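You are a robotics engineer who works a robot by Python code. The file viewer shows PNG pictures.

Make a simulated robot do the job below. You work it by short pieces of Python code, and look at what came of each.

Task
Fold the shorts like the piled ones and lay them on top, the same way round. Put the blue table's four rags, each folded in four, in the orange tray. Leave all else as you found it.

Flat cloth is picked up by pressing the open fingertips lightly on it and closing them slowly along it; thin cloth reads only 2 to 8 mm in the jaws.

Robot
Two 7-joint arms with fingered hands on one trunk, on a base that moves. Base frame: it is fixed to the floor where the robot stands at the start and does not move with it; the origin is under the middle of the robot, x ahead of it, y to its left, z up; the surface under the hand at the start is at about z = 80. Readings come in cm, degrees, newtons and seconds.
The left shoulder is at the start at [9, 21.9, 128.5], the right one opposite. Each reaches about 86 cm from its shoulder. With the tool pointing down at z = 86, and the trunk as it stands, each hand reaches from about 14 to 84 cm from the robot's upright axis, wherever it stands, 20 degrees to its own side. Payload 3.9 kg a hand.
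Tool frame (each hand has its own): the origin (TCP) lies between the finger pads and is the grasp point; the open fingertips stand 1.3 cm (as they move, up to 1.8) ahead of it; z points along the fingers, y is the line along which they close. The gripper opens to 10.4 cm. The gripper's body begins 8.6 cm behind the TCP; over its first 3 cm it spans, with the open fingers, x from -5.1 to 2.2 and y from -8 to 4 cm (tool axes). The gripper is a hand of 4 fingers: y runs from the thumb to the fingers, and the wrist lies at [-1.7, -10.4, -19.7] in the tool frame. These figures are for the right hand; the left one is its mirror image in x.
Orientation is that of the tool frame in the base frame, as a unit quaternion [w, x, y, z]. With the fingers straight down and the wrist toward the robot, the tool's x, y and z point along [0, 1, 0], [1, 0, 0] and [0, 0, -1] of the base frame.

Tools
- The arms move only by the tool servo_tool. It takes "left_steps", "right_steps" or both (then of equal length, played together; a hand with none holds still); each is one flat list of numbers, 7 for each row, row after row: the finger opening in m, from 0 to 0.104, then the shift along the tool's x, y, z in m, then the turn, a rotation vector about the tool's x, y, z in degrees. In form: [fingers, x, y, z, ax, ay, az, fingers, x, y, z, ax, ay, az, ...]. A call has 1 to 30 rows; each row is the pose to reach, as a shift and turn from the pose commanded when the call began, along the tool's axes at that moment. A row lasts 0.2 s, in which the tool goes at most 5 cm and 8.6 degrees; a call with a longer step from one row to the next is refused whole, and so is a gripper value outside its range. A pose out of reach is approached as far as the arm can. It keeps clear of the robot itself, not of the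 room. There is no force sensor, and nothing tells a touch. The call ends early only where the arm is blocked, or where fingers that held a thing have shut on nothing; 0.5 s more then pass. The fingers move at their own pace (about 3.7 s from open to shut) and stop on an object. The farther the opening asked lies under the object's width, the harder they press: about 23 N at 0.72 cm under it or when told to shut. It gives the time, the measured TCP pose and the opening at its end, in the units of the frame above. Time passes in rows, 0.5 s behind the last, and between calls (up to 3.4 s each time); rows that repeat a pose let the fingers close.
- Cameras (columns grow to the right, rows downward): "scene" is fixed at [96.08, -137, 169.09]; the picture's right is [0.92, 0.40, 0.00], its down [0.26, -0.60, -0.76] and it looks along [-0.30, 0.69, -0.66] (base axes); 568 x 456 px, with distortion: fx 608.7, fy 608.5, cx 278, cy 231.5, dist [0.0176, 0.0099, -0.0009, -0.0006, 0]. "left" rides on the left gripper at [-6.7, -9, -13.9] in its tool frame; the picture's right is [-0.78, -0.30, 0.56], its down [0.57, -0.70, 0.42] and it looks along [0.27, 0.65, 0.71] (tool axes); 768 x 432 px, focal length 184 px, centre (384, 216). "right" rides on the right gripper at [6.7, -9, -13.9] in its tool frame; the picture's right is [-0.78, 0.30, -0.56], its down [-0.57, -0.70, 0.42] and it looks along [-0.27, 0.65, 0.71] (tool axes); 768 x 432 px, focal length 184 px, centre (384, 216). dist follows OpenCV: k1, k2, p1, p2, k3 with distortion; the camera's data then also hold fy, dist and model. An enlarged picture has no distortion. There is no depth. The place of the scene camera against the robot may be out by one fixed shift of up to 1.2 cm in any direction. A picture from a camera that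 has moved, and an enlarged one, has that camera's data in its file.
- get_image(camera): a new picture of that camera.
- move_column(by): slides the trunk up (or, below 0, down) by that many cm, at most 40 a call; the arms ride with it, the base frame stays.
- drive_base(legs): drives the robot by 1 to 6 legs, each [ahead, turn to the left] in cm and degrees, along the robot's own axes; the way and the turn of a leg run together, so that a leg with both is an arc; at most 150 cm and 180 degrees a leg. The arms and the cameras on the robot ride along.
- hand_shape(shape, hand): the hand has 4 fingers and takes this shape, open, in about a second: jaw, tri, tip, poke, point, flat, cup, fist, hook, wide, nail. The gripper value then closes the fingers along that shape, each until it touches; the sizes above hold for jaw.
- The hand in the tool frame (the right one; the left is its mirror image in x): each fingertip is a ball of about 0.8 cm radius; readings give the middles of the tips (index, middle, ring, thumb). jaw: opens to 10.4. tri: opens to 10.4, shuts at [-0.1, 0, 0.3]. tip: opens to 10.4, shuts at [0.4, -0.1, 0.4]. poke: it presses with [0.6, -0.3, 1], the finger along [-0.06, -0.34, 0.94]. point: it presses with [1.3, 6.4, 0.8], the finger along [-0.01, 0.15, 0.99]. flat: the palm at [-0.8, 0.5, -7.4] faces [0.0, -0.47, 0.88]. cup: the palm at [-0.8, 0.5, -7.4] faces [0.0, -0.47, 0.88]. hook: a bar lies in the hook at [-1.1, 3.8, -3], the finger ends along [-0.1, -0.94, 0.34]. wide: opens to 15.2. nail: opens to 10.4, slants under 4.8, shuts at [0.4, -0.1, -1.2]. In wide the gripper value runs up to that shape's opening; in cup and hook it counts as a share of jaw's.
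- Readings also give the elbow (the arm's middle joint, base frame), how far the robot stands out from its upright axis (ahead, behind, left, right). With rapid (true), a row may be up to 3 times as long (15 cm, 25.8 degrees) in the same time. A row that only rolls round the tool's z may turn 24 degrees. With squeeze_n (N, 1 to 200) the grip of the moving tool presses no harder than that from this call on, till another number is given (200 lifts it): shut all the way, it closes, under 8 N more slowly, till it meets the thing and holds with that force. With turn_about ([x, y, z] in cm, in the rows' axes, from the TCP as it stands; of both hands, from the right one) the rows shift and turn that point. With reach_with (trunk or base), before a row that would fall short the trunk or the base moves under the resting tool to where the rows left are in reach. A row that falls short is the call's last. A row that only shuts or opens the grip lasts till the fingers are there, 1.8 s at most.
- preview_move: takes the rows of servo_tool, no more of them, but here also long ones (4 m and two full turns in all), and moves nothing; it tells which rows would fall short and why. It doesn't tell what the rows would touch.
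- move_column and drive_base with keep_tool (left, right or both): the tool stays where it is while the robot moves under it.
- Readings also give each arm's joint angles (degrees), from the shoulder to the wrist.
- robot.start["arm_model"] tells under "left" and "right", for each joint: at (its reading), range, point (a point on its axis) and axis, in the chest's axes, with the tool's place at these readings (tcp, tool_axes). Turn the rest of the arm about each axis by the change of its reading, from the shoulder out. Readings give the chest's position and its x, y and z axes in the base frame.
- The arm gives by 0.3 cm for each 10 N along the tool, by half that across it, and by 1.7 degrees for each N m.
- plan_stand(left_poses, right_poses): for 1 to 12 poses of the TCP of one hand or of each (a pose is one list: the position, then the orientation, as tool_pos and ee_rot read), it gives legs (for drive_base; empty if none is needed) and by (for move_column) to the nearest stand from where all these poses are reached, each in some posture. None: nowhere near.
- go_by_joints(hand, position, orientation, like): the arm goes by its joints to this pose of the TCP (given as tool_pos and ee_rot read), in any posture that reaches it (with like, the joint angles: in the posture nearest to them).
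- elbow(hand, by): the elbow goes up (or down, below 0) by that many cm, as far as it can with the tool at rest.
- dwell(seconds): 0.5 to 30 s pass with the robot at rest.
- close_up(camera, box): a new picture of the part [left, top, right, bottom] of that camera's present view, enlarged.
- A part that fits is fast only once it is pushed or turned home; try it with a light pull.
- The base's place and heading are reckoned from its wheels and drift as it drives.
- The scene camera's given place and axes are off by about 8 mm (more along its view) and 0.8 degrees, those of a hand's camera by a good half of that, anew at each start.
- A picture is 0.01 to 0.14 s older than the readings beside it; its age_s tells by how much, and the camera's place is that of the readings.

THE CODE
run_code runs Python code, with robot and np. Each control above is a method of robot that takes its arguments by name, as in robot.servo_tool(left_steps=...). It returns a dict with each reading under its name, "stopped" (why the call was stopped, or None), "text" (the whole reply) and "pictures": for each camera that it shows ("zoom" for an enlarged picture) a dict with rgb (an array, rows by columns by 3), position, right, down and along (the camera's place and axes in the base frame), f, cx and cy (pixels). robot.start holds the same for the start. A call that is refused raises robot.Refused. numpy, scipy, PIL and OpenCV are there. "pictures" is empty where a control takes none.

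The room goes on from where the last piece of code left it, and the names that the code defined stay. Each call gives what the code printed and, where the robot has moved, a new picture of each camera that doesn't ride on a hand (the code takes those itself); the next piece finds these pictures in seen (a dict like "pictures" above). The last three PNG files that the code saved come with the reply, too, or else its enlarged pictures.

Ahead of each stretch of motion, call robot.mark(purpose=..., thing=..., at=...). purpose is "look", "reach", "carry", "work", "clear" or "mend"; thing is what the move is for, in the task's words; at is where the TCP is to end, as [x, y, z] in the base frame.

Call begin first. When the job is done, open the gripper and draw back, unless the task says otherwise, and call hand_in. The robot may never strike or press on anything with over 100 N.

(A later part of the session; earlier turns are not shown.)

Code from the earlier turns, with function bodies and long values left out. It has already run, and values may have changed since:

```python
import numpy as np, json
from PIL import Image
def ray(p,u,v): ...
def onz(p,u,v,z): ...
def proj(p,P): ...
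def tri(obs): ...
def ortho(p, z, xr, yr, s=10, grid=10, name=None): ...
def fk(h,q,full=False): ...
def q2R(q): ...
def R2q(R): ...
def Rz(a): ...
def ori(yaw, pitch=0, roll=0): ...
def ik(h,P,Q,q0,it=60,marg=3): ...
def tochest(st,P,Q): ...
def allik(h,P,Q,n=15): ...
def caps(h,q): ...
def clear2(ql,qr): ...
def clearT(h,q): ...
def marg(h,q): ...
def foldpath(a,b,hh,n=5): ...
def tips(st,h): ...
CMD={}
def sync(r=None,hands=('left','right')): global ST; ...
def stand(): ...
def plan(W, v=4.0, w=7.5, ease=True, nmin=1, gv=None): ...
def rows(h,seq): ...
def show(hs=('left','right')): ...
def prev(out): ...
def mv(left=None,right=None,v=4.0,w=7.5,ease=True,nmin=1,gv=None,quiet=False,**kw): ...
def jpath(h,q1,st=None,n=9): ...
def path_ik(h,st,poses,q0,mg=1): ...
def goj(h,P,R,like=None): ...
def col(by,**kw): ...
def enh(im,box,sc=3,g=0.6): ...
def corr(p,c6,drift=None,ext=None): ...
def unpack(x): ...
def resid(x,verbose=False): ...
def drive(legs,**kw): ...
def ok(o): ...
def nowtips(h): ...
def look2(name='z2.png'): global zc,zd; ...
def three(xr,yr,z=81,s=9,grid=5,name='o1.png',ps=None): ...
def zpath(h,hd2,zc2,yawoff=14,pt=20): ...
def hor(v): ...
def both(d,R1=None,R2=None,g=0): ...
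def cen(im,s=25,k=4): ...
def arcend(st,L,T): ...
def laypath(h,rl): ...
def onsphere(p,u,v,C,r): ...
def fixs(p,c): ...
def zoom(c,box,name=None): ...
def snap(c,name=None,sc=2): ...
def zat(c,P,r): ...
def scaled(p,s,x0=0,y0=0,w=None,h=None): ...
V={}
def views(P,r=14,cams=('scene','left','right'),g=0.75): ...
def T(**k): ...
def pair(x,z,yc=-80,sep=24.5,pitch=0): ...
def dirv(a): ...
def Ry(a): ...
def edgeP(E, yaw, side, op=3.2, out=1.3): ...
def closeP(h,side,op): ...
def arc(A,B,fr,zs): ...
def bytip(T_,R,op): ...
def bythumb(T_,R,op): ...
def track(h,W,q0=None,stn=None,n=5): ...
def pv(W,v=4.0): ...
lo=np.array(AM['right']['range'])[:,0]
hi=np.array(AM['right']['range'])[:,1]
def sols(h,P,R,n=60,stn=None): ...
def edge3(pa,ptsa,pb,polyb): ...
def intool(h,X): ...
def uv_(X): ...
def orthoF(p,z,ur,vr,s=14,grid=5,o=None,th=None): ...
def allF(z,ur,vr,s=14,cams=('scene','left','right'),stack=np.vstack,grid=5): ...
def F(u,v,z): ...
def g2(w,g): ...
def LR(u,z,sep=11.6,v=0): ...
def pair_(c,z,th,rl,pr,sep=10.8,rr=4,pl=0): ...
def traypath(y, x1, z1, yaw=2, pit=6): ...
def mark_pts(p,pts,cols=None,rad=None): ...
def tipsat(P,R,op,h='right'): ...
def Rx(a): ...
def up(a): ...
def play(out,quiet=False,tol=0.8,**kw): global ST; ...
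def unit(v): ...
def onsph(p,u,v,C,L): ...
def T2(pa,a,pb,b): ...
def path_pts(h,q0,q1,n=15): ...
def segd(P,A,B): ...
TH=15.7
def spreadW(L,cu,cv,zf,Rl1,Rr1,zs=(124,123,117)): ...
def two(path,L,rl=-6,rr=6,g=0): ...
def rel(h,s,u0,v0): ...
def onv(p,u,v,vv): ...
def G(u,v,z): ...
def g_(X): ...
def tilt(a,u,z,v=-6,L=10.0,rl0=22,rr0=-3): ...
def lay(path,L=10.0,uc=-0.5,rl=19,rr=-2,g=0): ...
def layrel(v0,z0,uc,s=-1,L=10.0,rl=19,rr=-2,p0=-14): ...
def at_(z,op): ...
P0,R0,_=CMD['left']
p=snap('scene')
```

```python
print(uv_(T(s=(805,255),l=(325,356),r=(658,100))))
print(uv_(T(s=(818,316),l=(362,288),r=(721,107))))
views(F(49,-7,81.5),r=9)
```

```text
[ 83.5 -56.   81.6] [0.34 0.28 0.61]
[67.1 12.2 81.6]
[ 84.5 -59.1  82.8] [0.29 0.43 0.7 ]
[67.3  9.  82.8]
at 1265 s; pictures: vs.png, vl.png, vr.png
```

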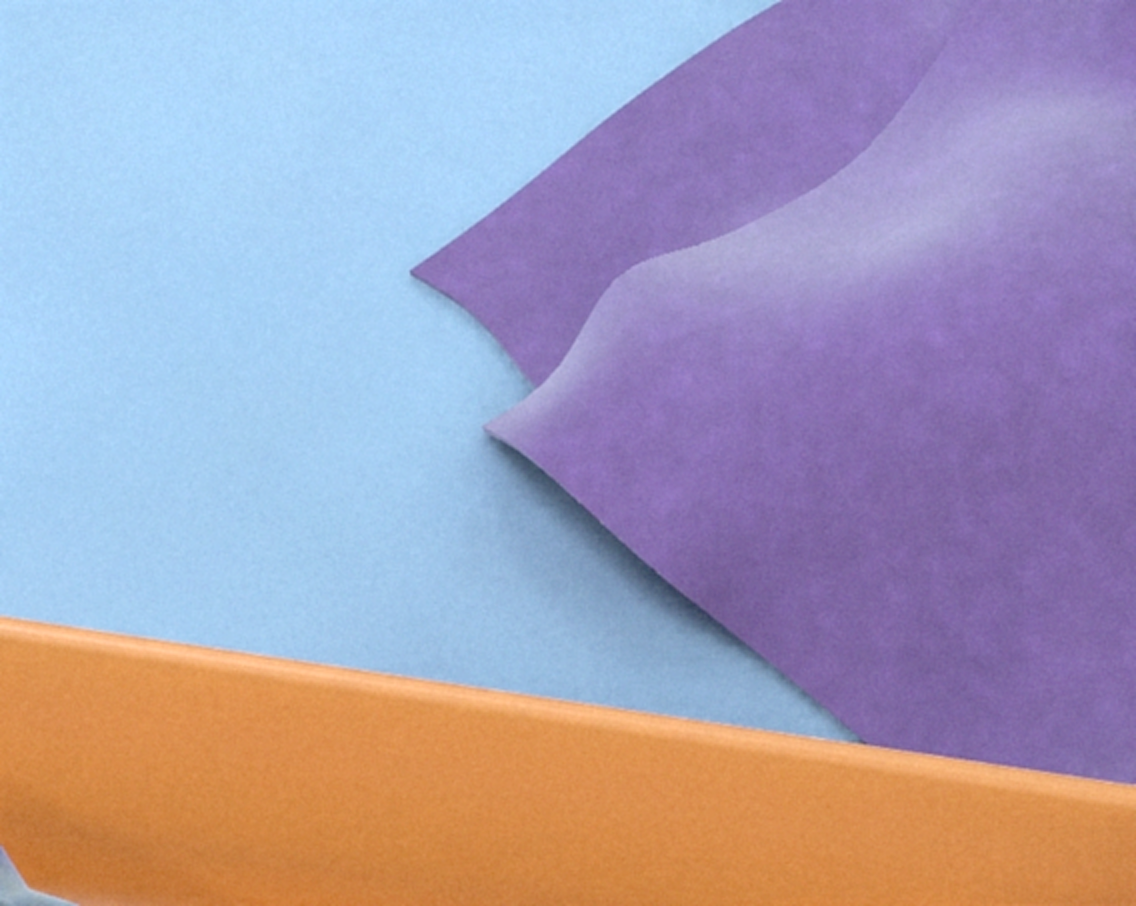

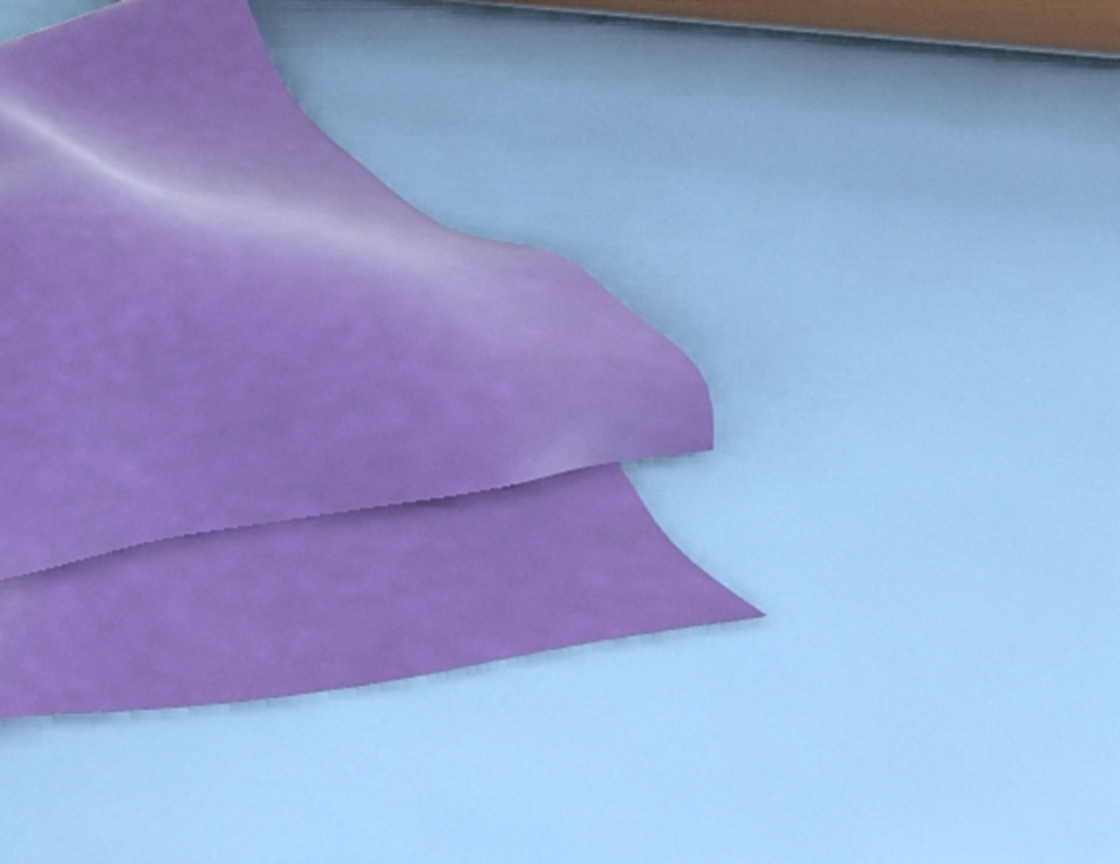

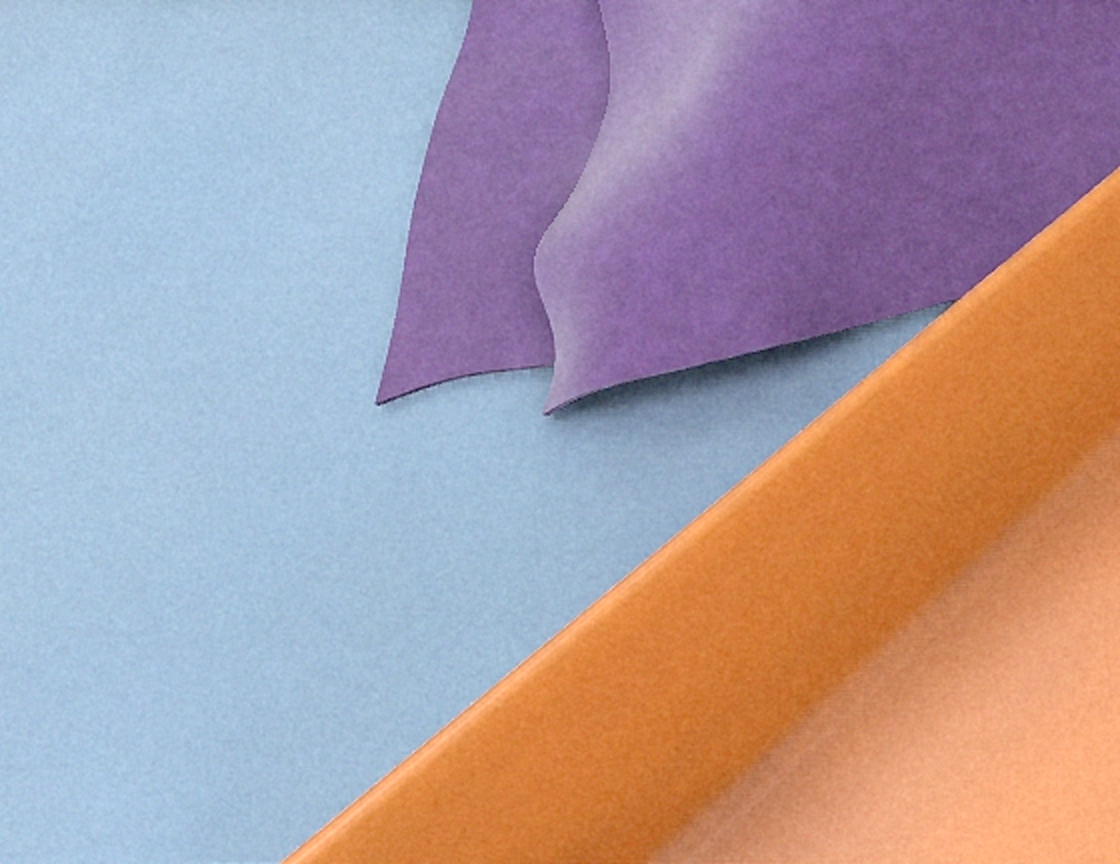

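```python
D=T(s=(484,428),l=(713,449),r=(545,414)); print('D',uv_(D))
B=T(s=(410,271),l=(765,615),r=(376,404)); print('B',uv_(B))
e1=edge3(V['s'],[(520,403),(565,355),(600,298),(640,263),(700,244),(780,207),(860,155)],V['l'],[(713,449),(620,462),(520,485),(400,503),(260,525),(140,545),(0,580)])
for X,e in e1: print('e1',uv_(X),round(e,2))
e2=edge3(V['s'],[(540,468),(600,522),(700,607),(800,690)],V['r'],[(545,414),(580,394),(660,374),(760,349),(860,324),(955,299)])
for X,e in e2: print('e2',uv_(X),round(e,2))
Image.fromarray(np.hstack([orthoF(snap(c),81.5,(38,72),(-18,18),s=16,grid=5) for c in ('scene','right')])).save('o1.png')
```

```text
[ 70.  -79.1  80.3] [0.39 0.13 0.51]
D [47.9 -6.4 80.3]
[ 67.7 -76.9  80.3] [0.4  0.11 0.5 ]
B [46.3 -3.6 80.3]
e1 [48.  -6.  80.6] 0.0
e1 [48.6 -5.2 80.9] 0.0
e1 [49.  -4.4 81.4] 0.0
e1 [49.6 -3.7 81.4] 0.01
e1 [50.5 -3.  81.1] 0.01
e1 [51.6 -1.9 80.9] 0.0
e1 [52.8 -0.7 80.9] 0.01
e2 [48.7 -8.8 83. ] 0.0
e2 [ 49.8 -10.1  83.6] 0.0
e2 [ 51.5 -11.3  83.5] 0.0
e2 [ 53.1 -12.3  83.2] 0.0
at 1265 s; pictures: o1.png
```

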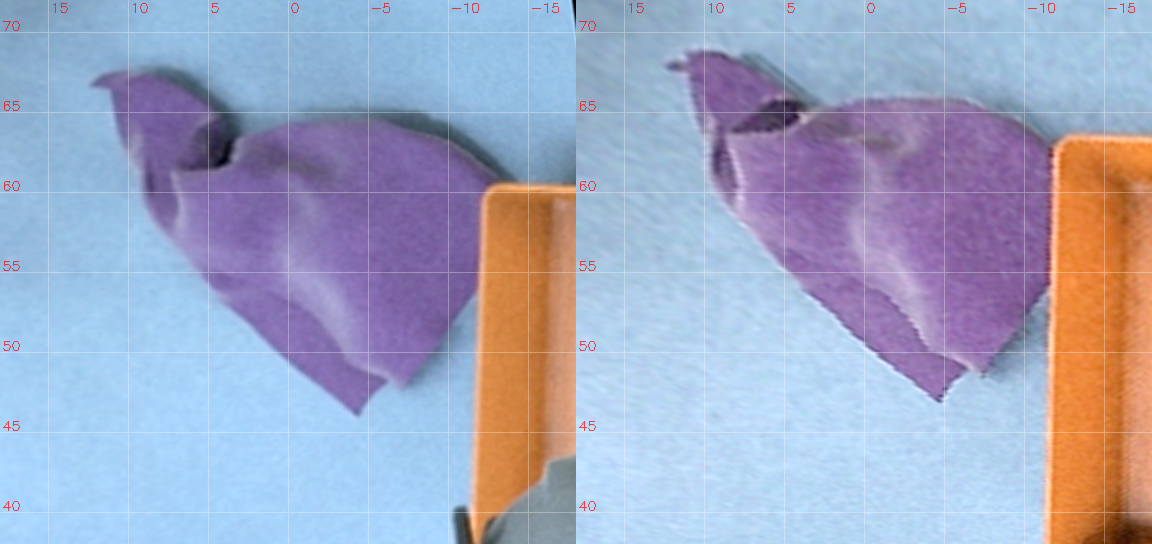

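```python
views(F(65.5,10,81.8),r=6)
```

```text
at 1265 s; pictures: vs.png, vl.png, vr.png
```

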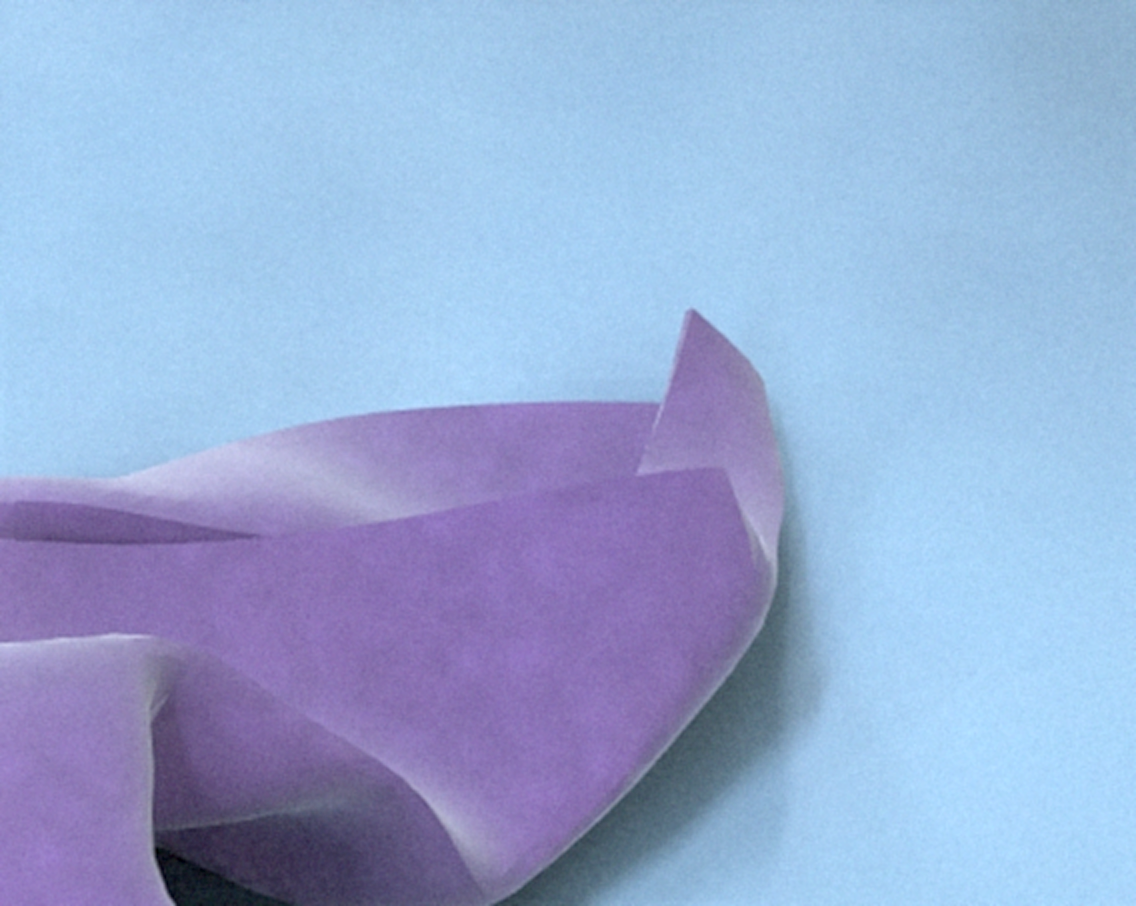

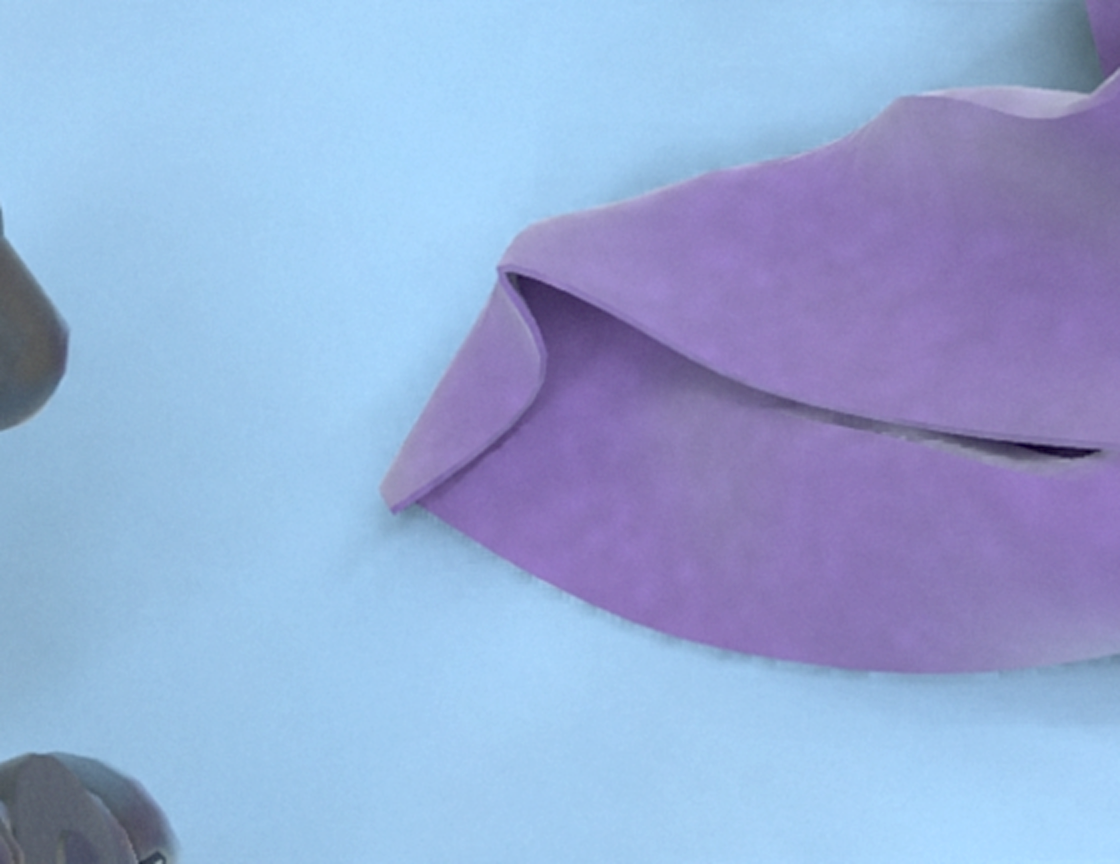

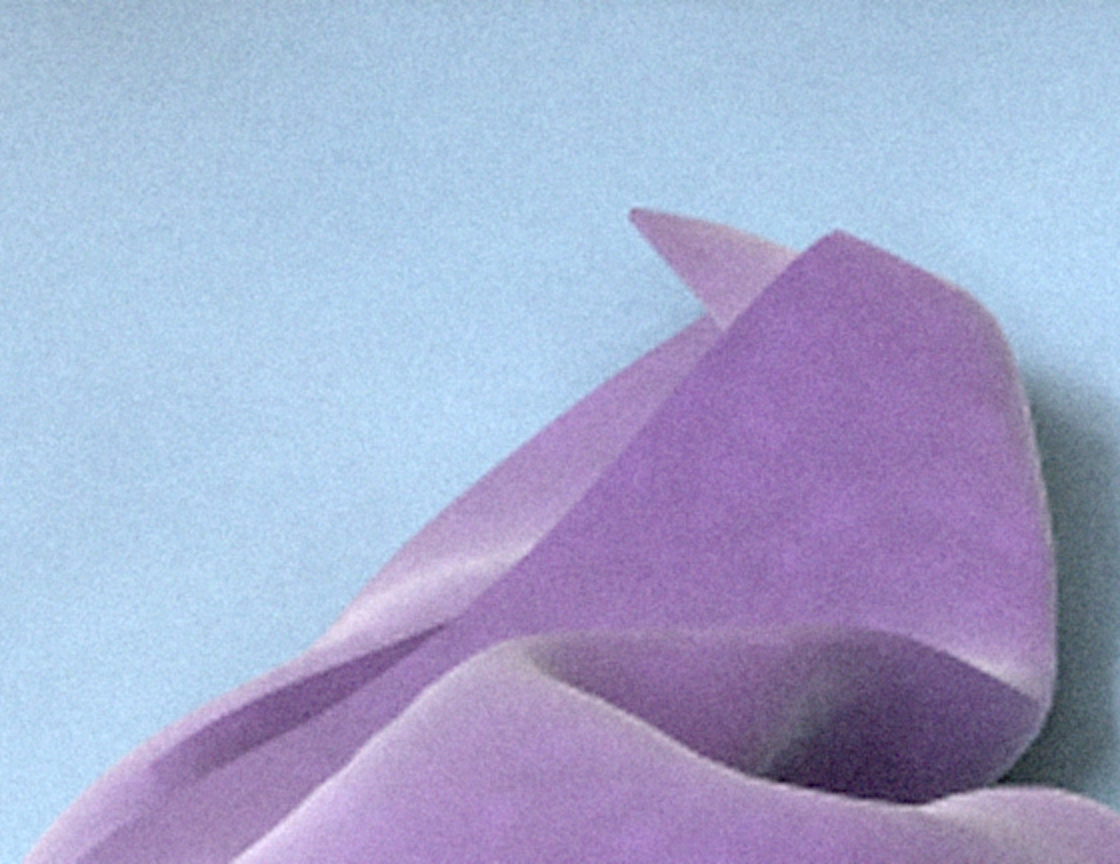

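```python
for k in [dict(s=(690,308),l=(390,512),r=(631,211)),dict(s=(724,468),l=(502,268),r=(837,231))]:
    print(uv_(T(**k))); print(uv_(T(s=k['s'],l=k['l'])))
Rp=ori(TH,0,-4)
W=[(F(66.6,11.2,88),Rp,3.0),(F(67.2,10.4,84.6),Rp,3.0)]
track('left',W+[(F(67.3,10.4,81.5),Rp,3),(F(65,9,95),ori(TH,0,10),0),(F(62,10,112),ori(TH,0,35),0),(F(62,12,124),ori(TH,0,45),0)])
```

```text
[ 83.4 -55.8  81.5] [0.35 0.34 0.66]
[67.1 12.4 81.5]
[ 83.1 -55.9  81.4] [0.01 0.01]
[66.7 12.4 81.4]
[ 84.5 -59.1  82.9] [0.33 0.35 0.65]
[67.3  8.9 82.9]
[ 84.2 -59.1  82.8] [0.03 0.03]
[66.9  9.  82.8]
left [ 83. -57.  88.] [ 56  48 -70  94  37 -58  71] 0.0
left [ 84. -58.  85.] [ 53  43 -69  88  33 -56  70] 0.0
left [ 84. -58.  82.] [ 49  39 -67  84  29 -54  68] 0.0
left [ 82. -60.  95.] [ 63  43 -68  99  36 -80  67] 0.0
left [ 79. -59. 112.] [102  47 -90 103  61 -96  64] 0.0
left [ 79. -58. 124.] [ 124   46 -102   97   75  -96   53] 0.0
at 1265 s; pictures: none, as the robot has not moved
```

```python
print(lo,hi)
robot.mark(purpose='reach',thing='purple rag corner',at=F(67.1,10.5,81.5).tolist())
W=[(F(66.4,11.3,88),Rp,3.0),(F(67.0,10.5,84.6),Rp,3.0)]
mv(left=W); show(['left'])
views(F(66.5,10.4,82.5),r=6,cams=('scene','left'))
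Pg=F(67.0,10.5,81.5)
for c in 'sl':
    Image.fromarray(mark_pts(V[c],list(tipsat(Pg,Rp,3.0,'left')),rad=[0.8]*4)).save(f'v{c}.png')
```

```text
[ -66.  -23. -147.    2. -164. -115. -172.] [170. 147. 147. 144. 164. 115. 172.]
left [83.88, -57.77, 84.64] err [ 0.02 -0.11  0.04] rot 0.1 gap 3.04 q [58, 46, -76, 90, 35, -53, 75] tipz [84.26 84.2  84.34 84.48]
left [83.88, -57.77, 84.64] err [ 0.02 -0.11  0.04] rot 0.1 gap 3.04 q [58, 46, -76, 90, 35, -53, 75] tipz [84.26 84.2  84.34 84.48]
at 1267 s; pictures: scene, vs.png, vl.png
```

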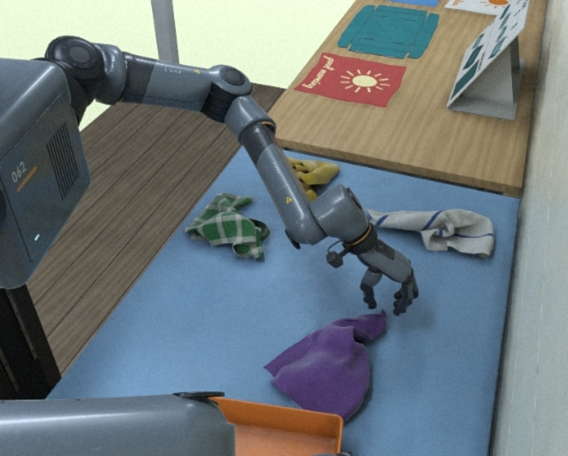

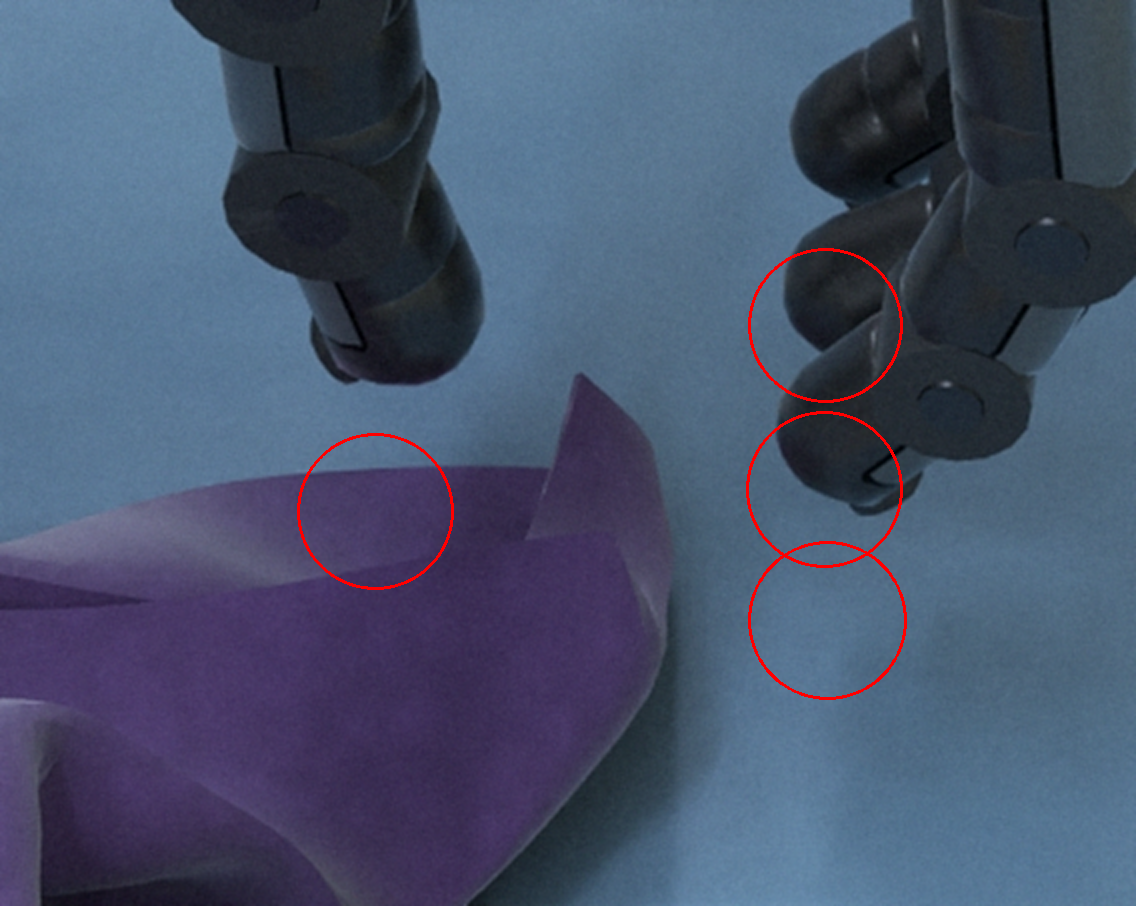

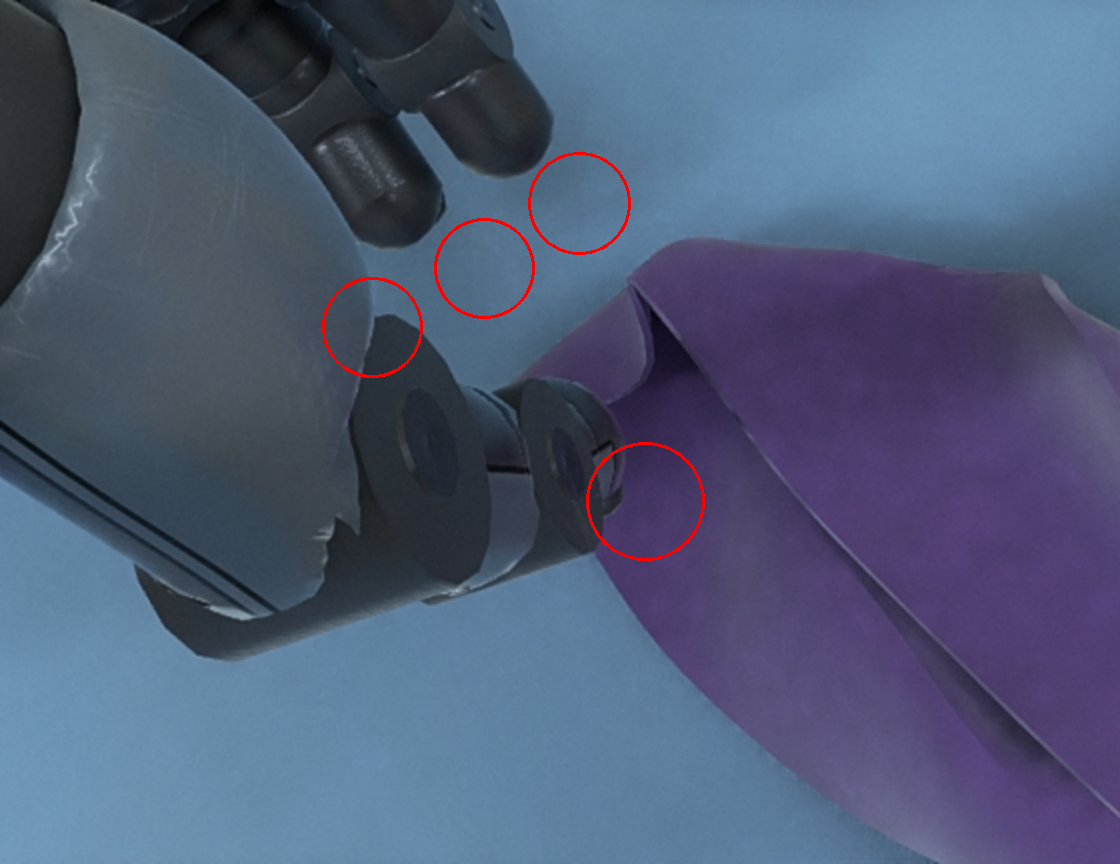

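```python
Pg=F(67.1,10.3,81.6)
mv(left=[(Pg,Rp,3.0)],quiet=True)
mv(left=[(None,None,0),(None,None,0)],gv=0.6); show(['left'])
zc=zoom('left',[340,200,460,310]); Image.fromarray(zc['rgb']).save('z1.png')
views(F(66.5,10.4,82.5),r=6,cams=('scene',))
```

```text
left [84.01, -57.89, 81.59] err [ 0.   -0.06 -0.01] rot 0.1 gap 0.24 q [55, 43, -77, 85, 32, -51, 75] tipz [81.31 81.21 81.36 81.67]
left [84.01, -57.89, 81.59] err [ 0.   -0.06 -0.01] rot 0.1 gap 0.24 q [55, 43, -77, 85, 32, -51, 75] tipz [81.31 81.21 81.36 81.67]
at 1272 s; pictures: scene, z1.png, vs.png
```

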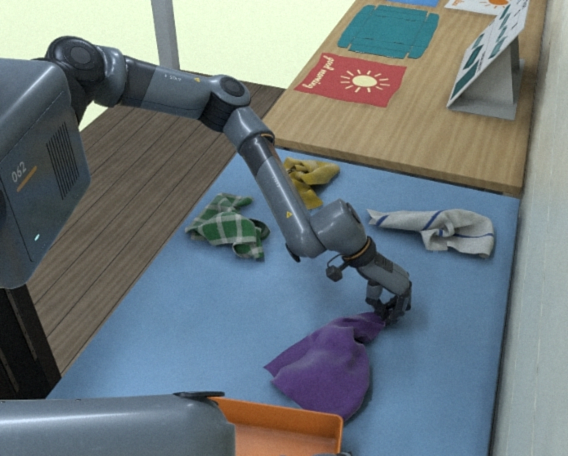

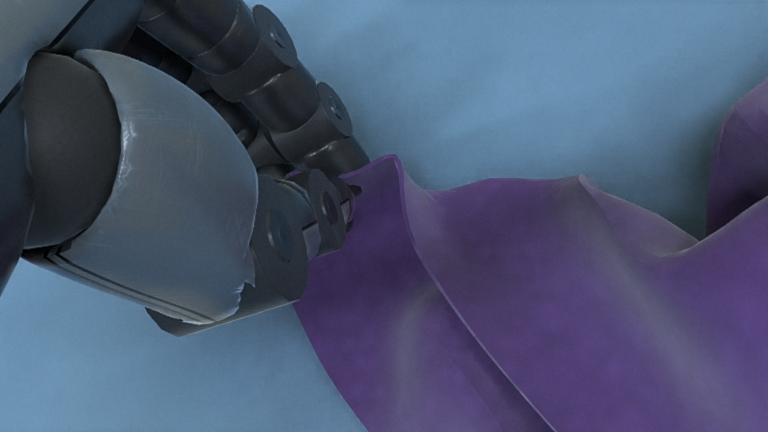

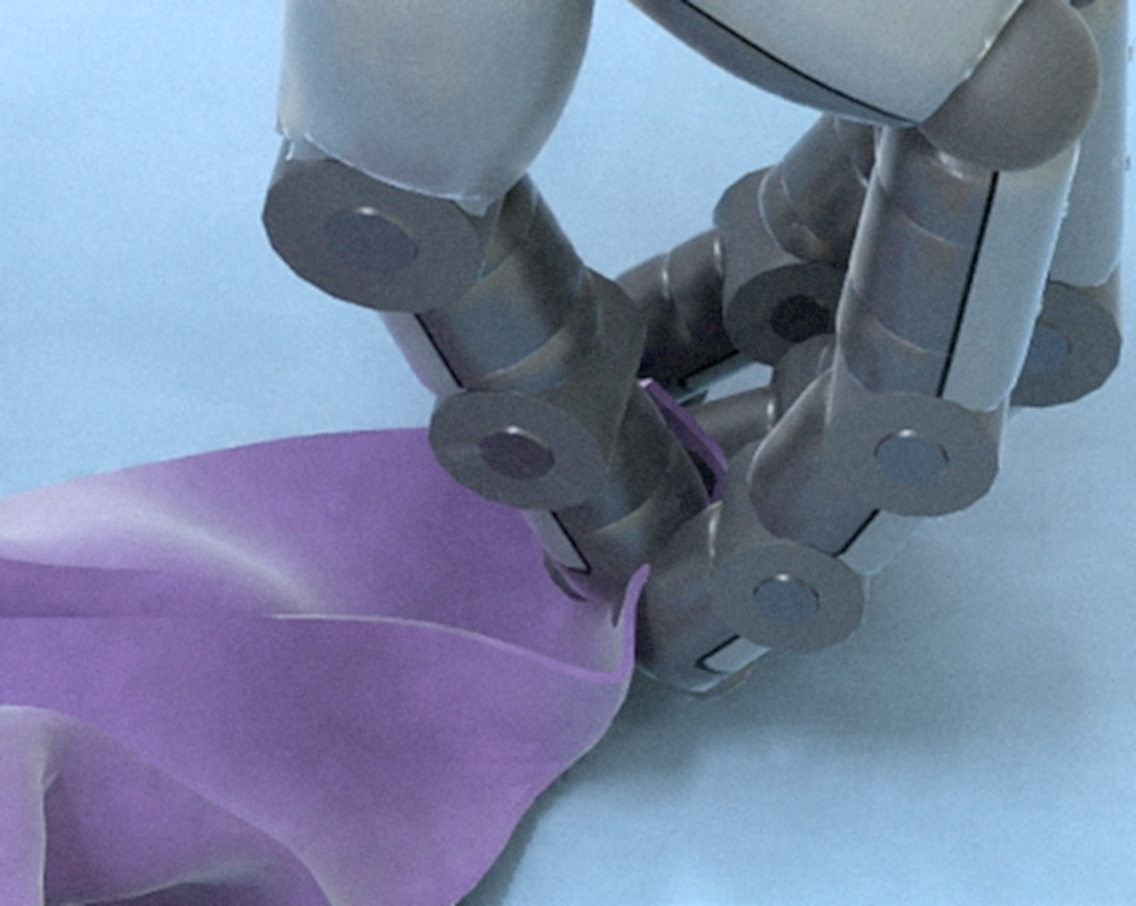

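```python
robot.mark(purpose='work',thing='purple rag: hang it by a corner',at=F(63,14,124).tolist())
W=[(F(65.5,9.5,95),ori(TH,0,10),0),(F(63.5,11,112),ori(TH,0,33),0),(F(63,14,124),ori(TH,0,45),0)]
mv(left=W); show(['left'])
views(F(63,12,102),r=22,cams=('scene','right'))
```

```text
left [79.12, -55.51, 124.04] err [ 0.06 -0.14  0.04] rot 0.2 gap 0.16 q [108, 48, -85, 96, 61, -106, 46] tipz [123.39 124.55 126.13 124.19]
left [79.12, -55.51, 124.04] err [ 0.06 -0.14  0.04] rot 0.2 gap 0.16 q [108, 48, -85, 96, 61, -106, 46] tipz [123.39 124.55 126.13 124.19]
at 1276 s; pictures: scene, vs.png, vr.png
```

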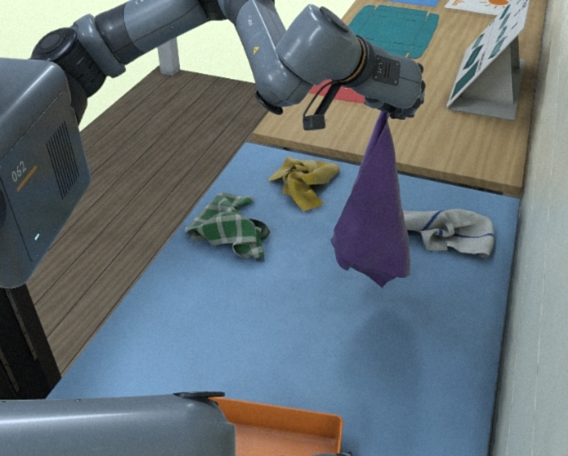

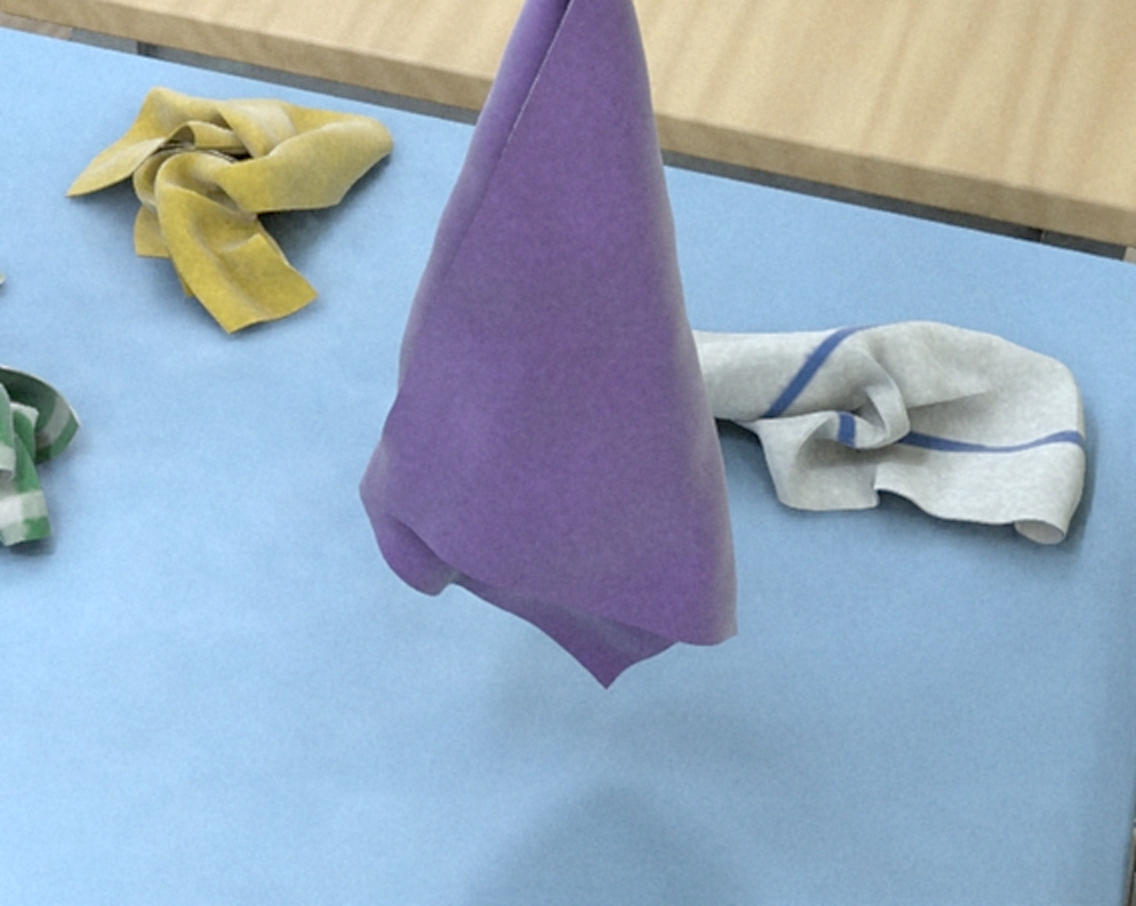

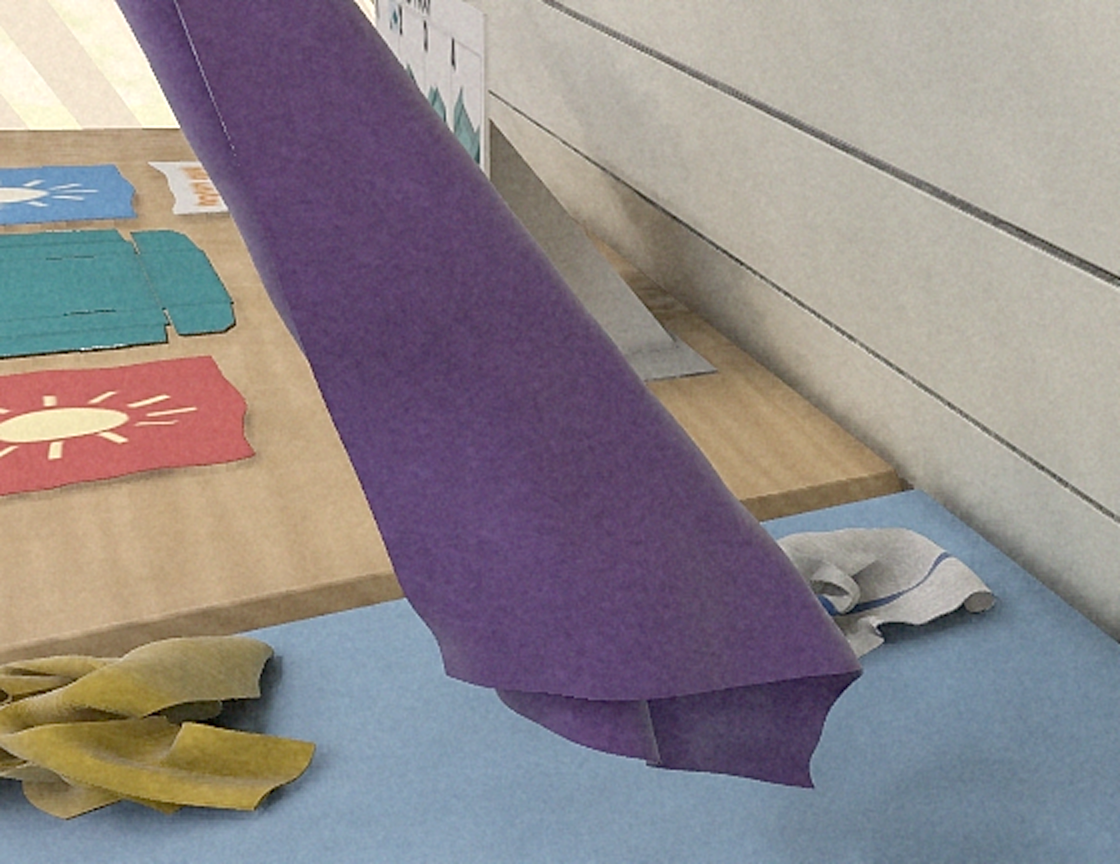

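```python
X=T(s=(360,487),r=(447,675)); print(uv_(X))
print(uv_(T(s=(735,635),r=(862,671))), uv_(T(s=(607,688),r=(812,787))))
views(X+up(1),r=8,cams=('scene','right','left'))
```

```text
[ 73.1 -59.4  97.3] [0.16 0.16]
[56.2 11.8 97.3]
[ 87.5 -53.2  89.7] [0.54 0.54]
[ 82.5 -52.1  83.3] [0.44 0.44]
[71.7 13.8 89.7] [67.3 16.2 83.3]
at 1281 s; pictures: vs.png, vr.png, vl.png
```

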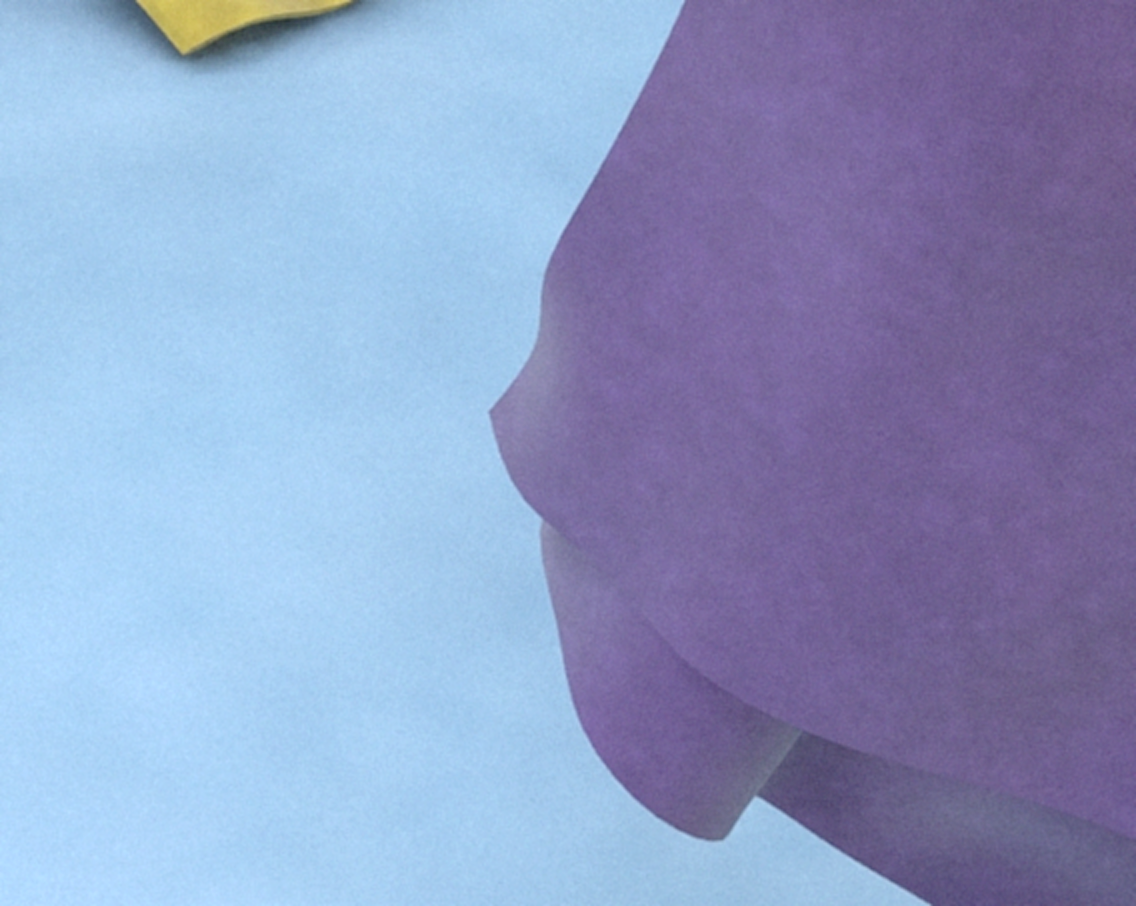

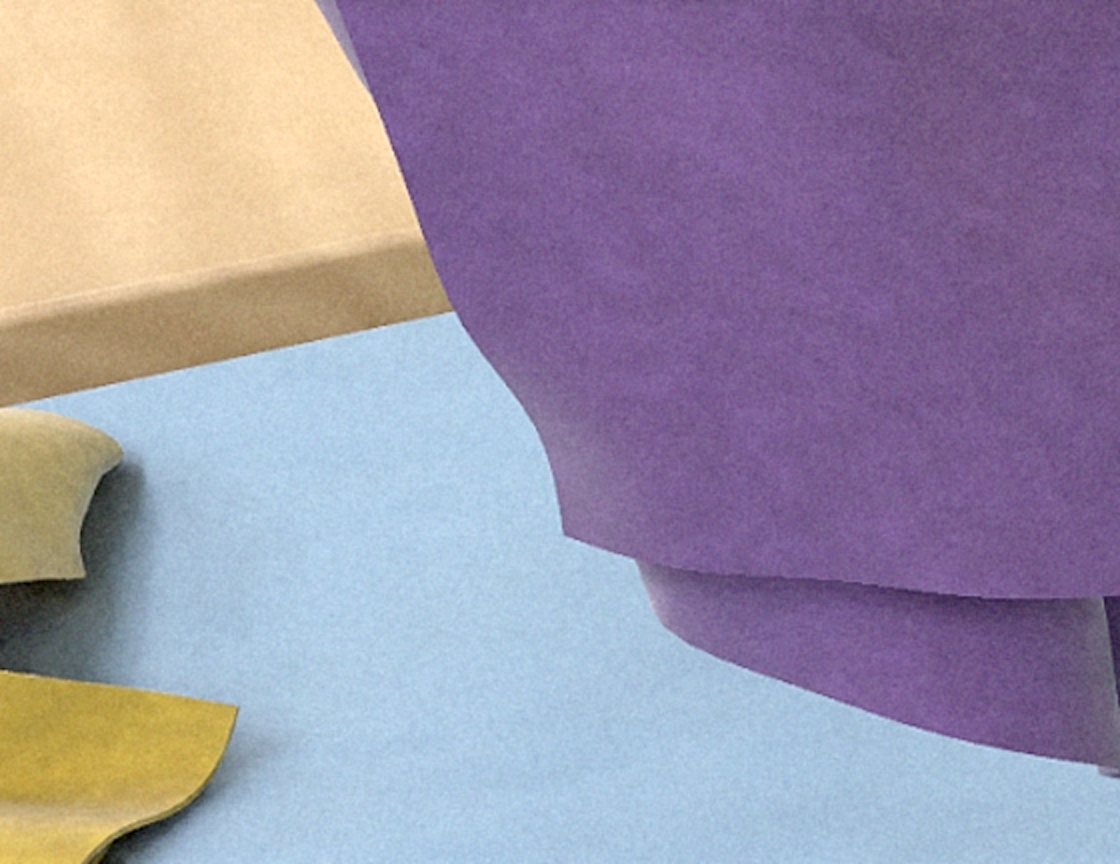

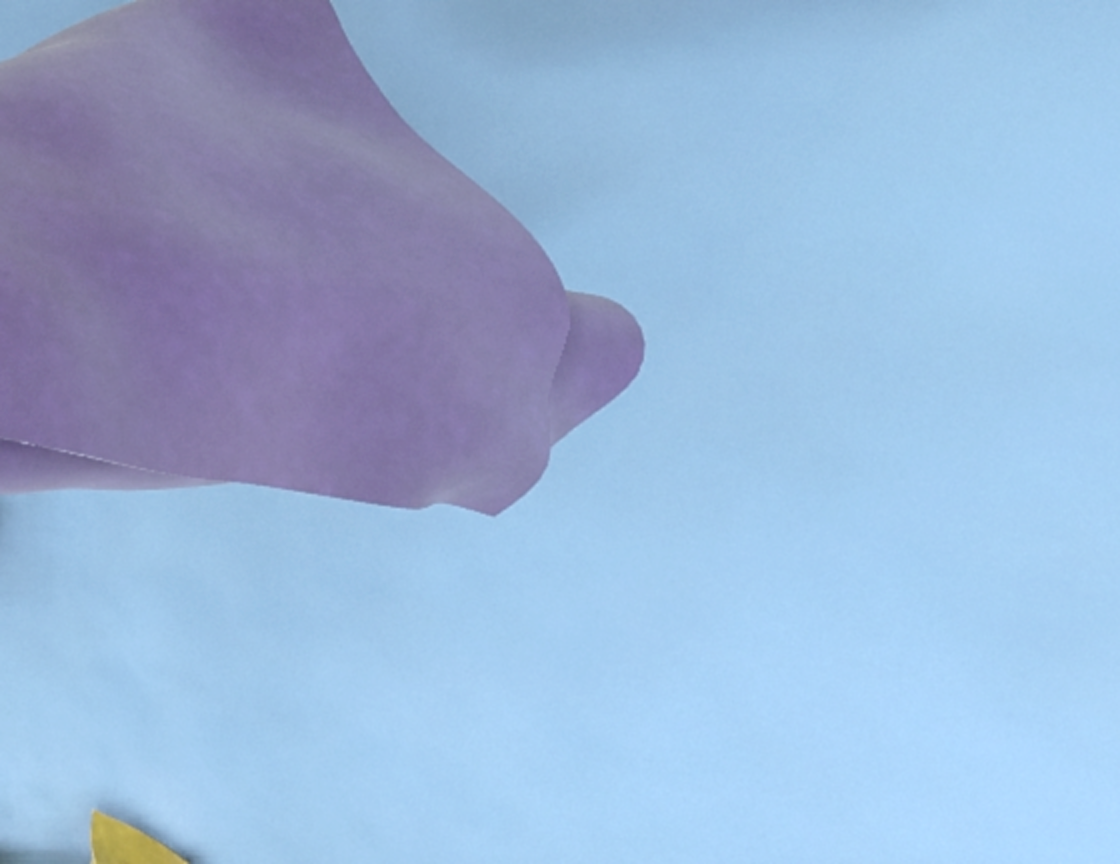

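```python
D=T(s=(490,412),l=(494,516),r=(563,535)); print('D',uv_(D)); print(uv_(T(s=(490,412),l=(494,516))))
bot_r=[(563,535),(635,559),(700,571),(800,578),(900,588),(1000,598),(1100,597)]
bot_l=[(494,516),(530,490),(548,460),(552,400),(568,330),(566,285),(530,230),(480,180),(420,135),(370,75),(330,0)]
for X,e in edge3(V['s'],[(503,465),(520,497),(560,528),(650,625),(720,692),(800,730),(950,775)],V['l'],bot_l): print('bot',uv_(X),round(e,2))
for X,e in edge3(V['l'],[(530,490),(548,460),(552,400),(568,330),(566,285),(480,180)],V['r'],bot_r): print('bot lr',uv_(X),round(e,2))
for X,e in edge3(V['r'],[(552,460),(535,420),(490,360),(450,300),(410,200),(375,100)],V['l'],[(494,516),(440,503),(420,508),(330,497),(230,482),(120,465),(0,438)]): print('top',uv_(X),round(e,2))
for X,e in edge3(V['s'],[(570,690),(590,750),(650,815),(720,840)],V['r'],[(637,562),(662,625),(720,660),(850,710),(1000,750),(1100,765)]): print('lobe',uv_(X),round(e,2))
for X,e in edge3(V['l'],[(560,440),(600,410),(640,370),(640,325),(600,295)],V['r'],[(637,562),(662,625),(720,660),(850,710),(1000,750),(1100,765)]): print('lobe lr',uv_(X),round(e,2))
```

```text
[ 71.4 -56.1  95.7] [0.38 0.33 0.65]
D [55.4 15.4 95.7]
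[ 71.  -55.8  95.3] [0.06 0.06]
[55.1 15.8 95.3]
bot [55.3 16.1 94.1] 0.0
bot [55.6 14.5 94.9] 0.0
bot [56.2 13.5 95.3] 0.0
bot [57.5 11.7 95.3] 0.01
bot [58.5 11.1 94.7] 0.0
bot [59.6 10.8 94.5] 0.01
bot [61.7 10.6 94. ] 0.01
bot lr [55.6 14.4 96.1] 0.34
bot lr [55.7 13.6 96.5] 0.13
bot lr [56.5 12.8 96. ] 0.0
bot lr [57.4 11.5 95.9] 0.0
bot lr [58.1 10.9 95.6] 0.01
bot lr [60.5 10.5 94.6] 0.24
top [57.  18.1 95.5] 0.01
top [57.2 18.  96.1] 0.0
top [57.1 17.4 97.3] 0.0
top [57.1 16.9 98.4] 0.0
top [57.5 16.7 99.8] 0.0
top [ 57.9  16.6 101. ] 0.0
lobe [56.5 11.1 94.5] 0.0
lobe [56.9 10.2 94.3] 0.01
lobe [57.7 10.  93.4] 0.0
lobe [58.7 10.9 92.2] 0.01
lobe lr [56.  13.9 94.8] 0.1
lobe lr [56.  12.8 95. ] 0.0
lobe lr [56.3 11.9 94.6] 0.0
lobe lr [57.1 11.5 93.6] 0.01
lobe lr [58.  11.9 92.5] 0.01
at 1281 s; pictures: none, as the robot has not moved
```

```python
zc=zoom('left',[340,180,520,330]); a=zc['rgb'].astype(float); Image.fromarray((255*(a/np.percentile(a,99.5)).clip(0,1)**0.8).astype(np.uint8)).resize((1400,int(1400*a.shape[0]/a.shape[1]))).save('z1.png')
print(uv_(zc['position']))
views(F(62,14,112),r=14,cams=('scene','right'),g=0.6)
```

```text
[ 53.9  -1.2 129.5]
at 1284 s; pictures: z1.png, vs.png, vr.png
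```

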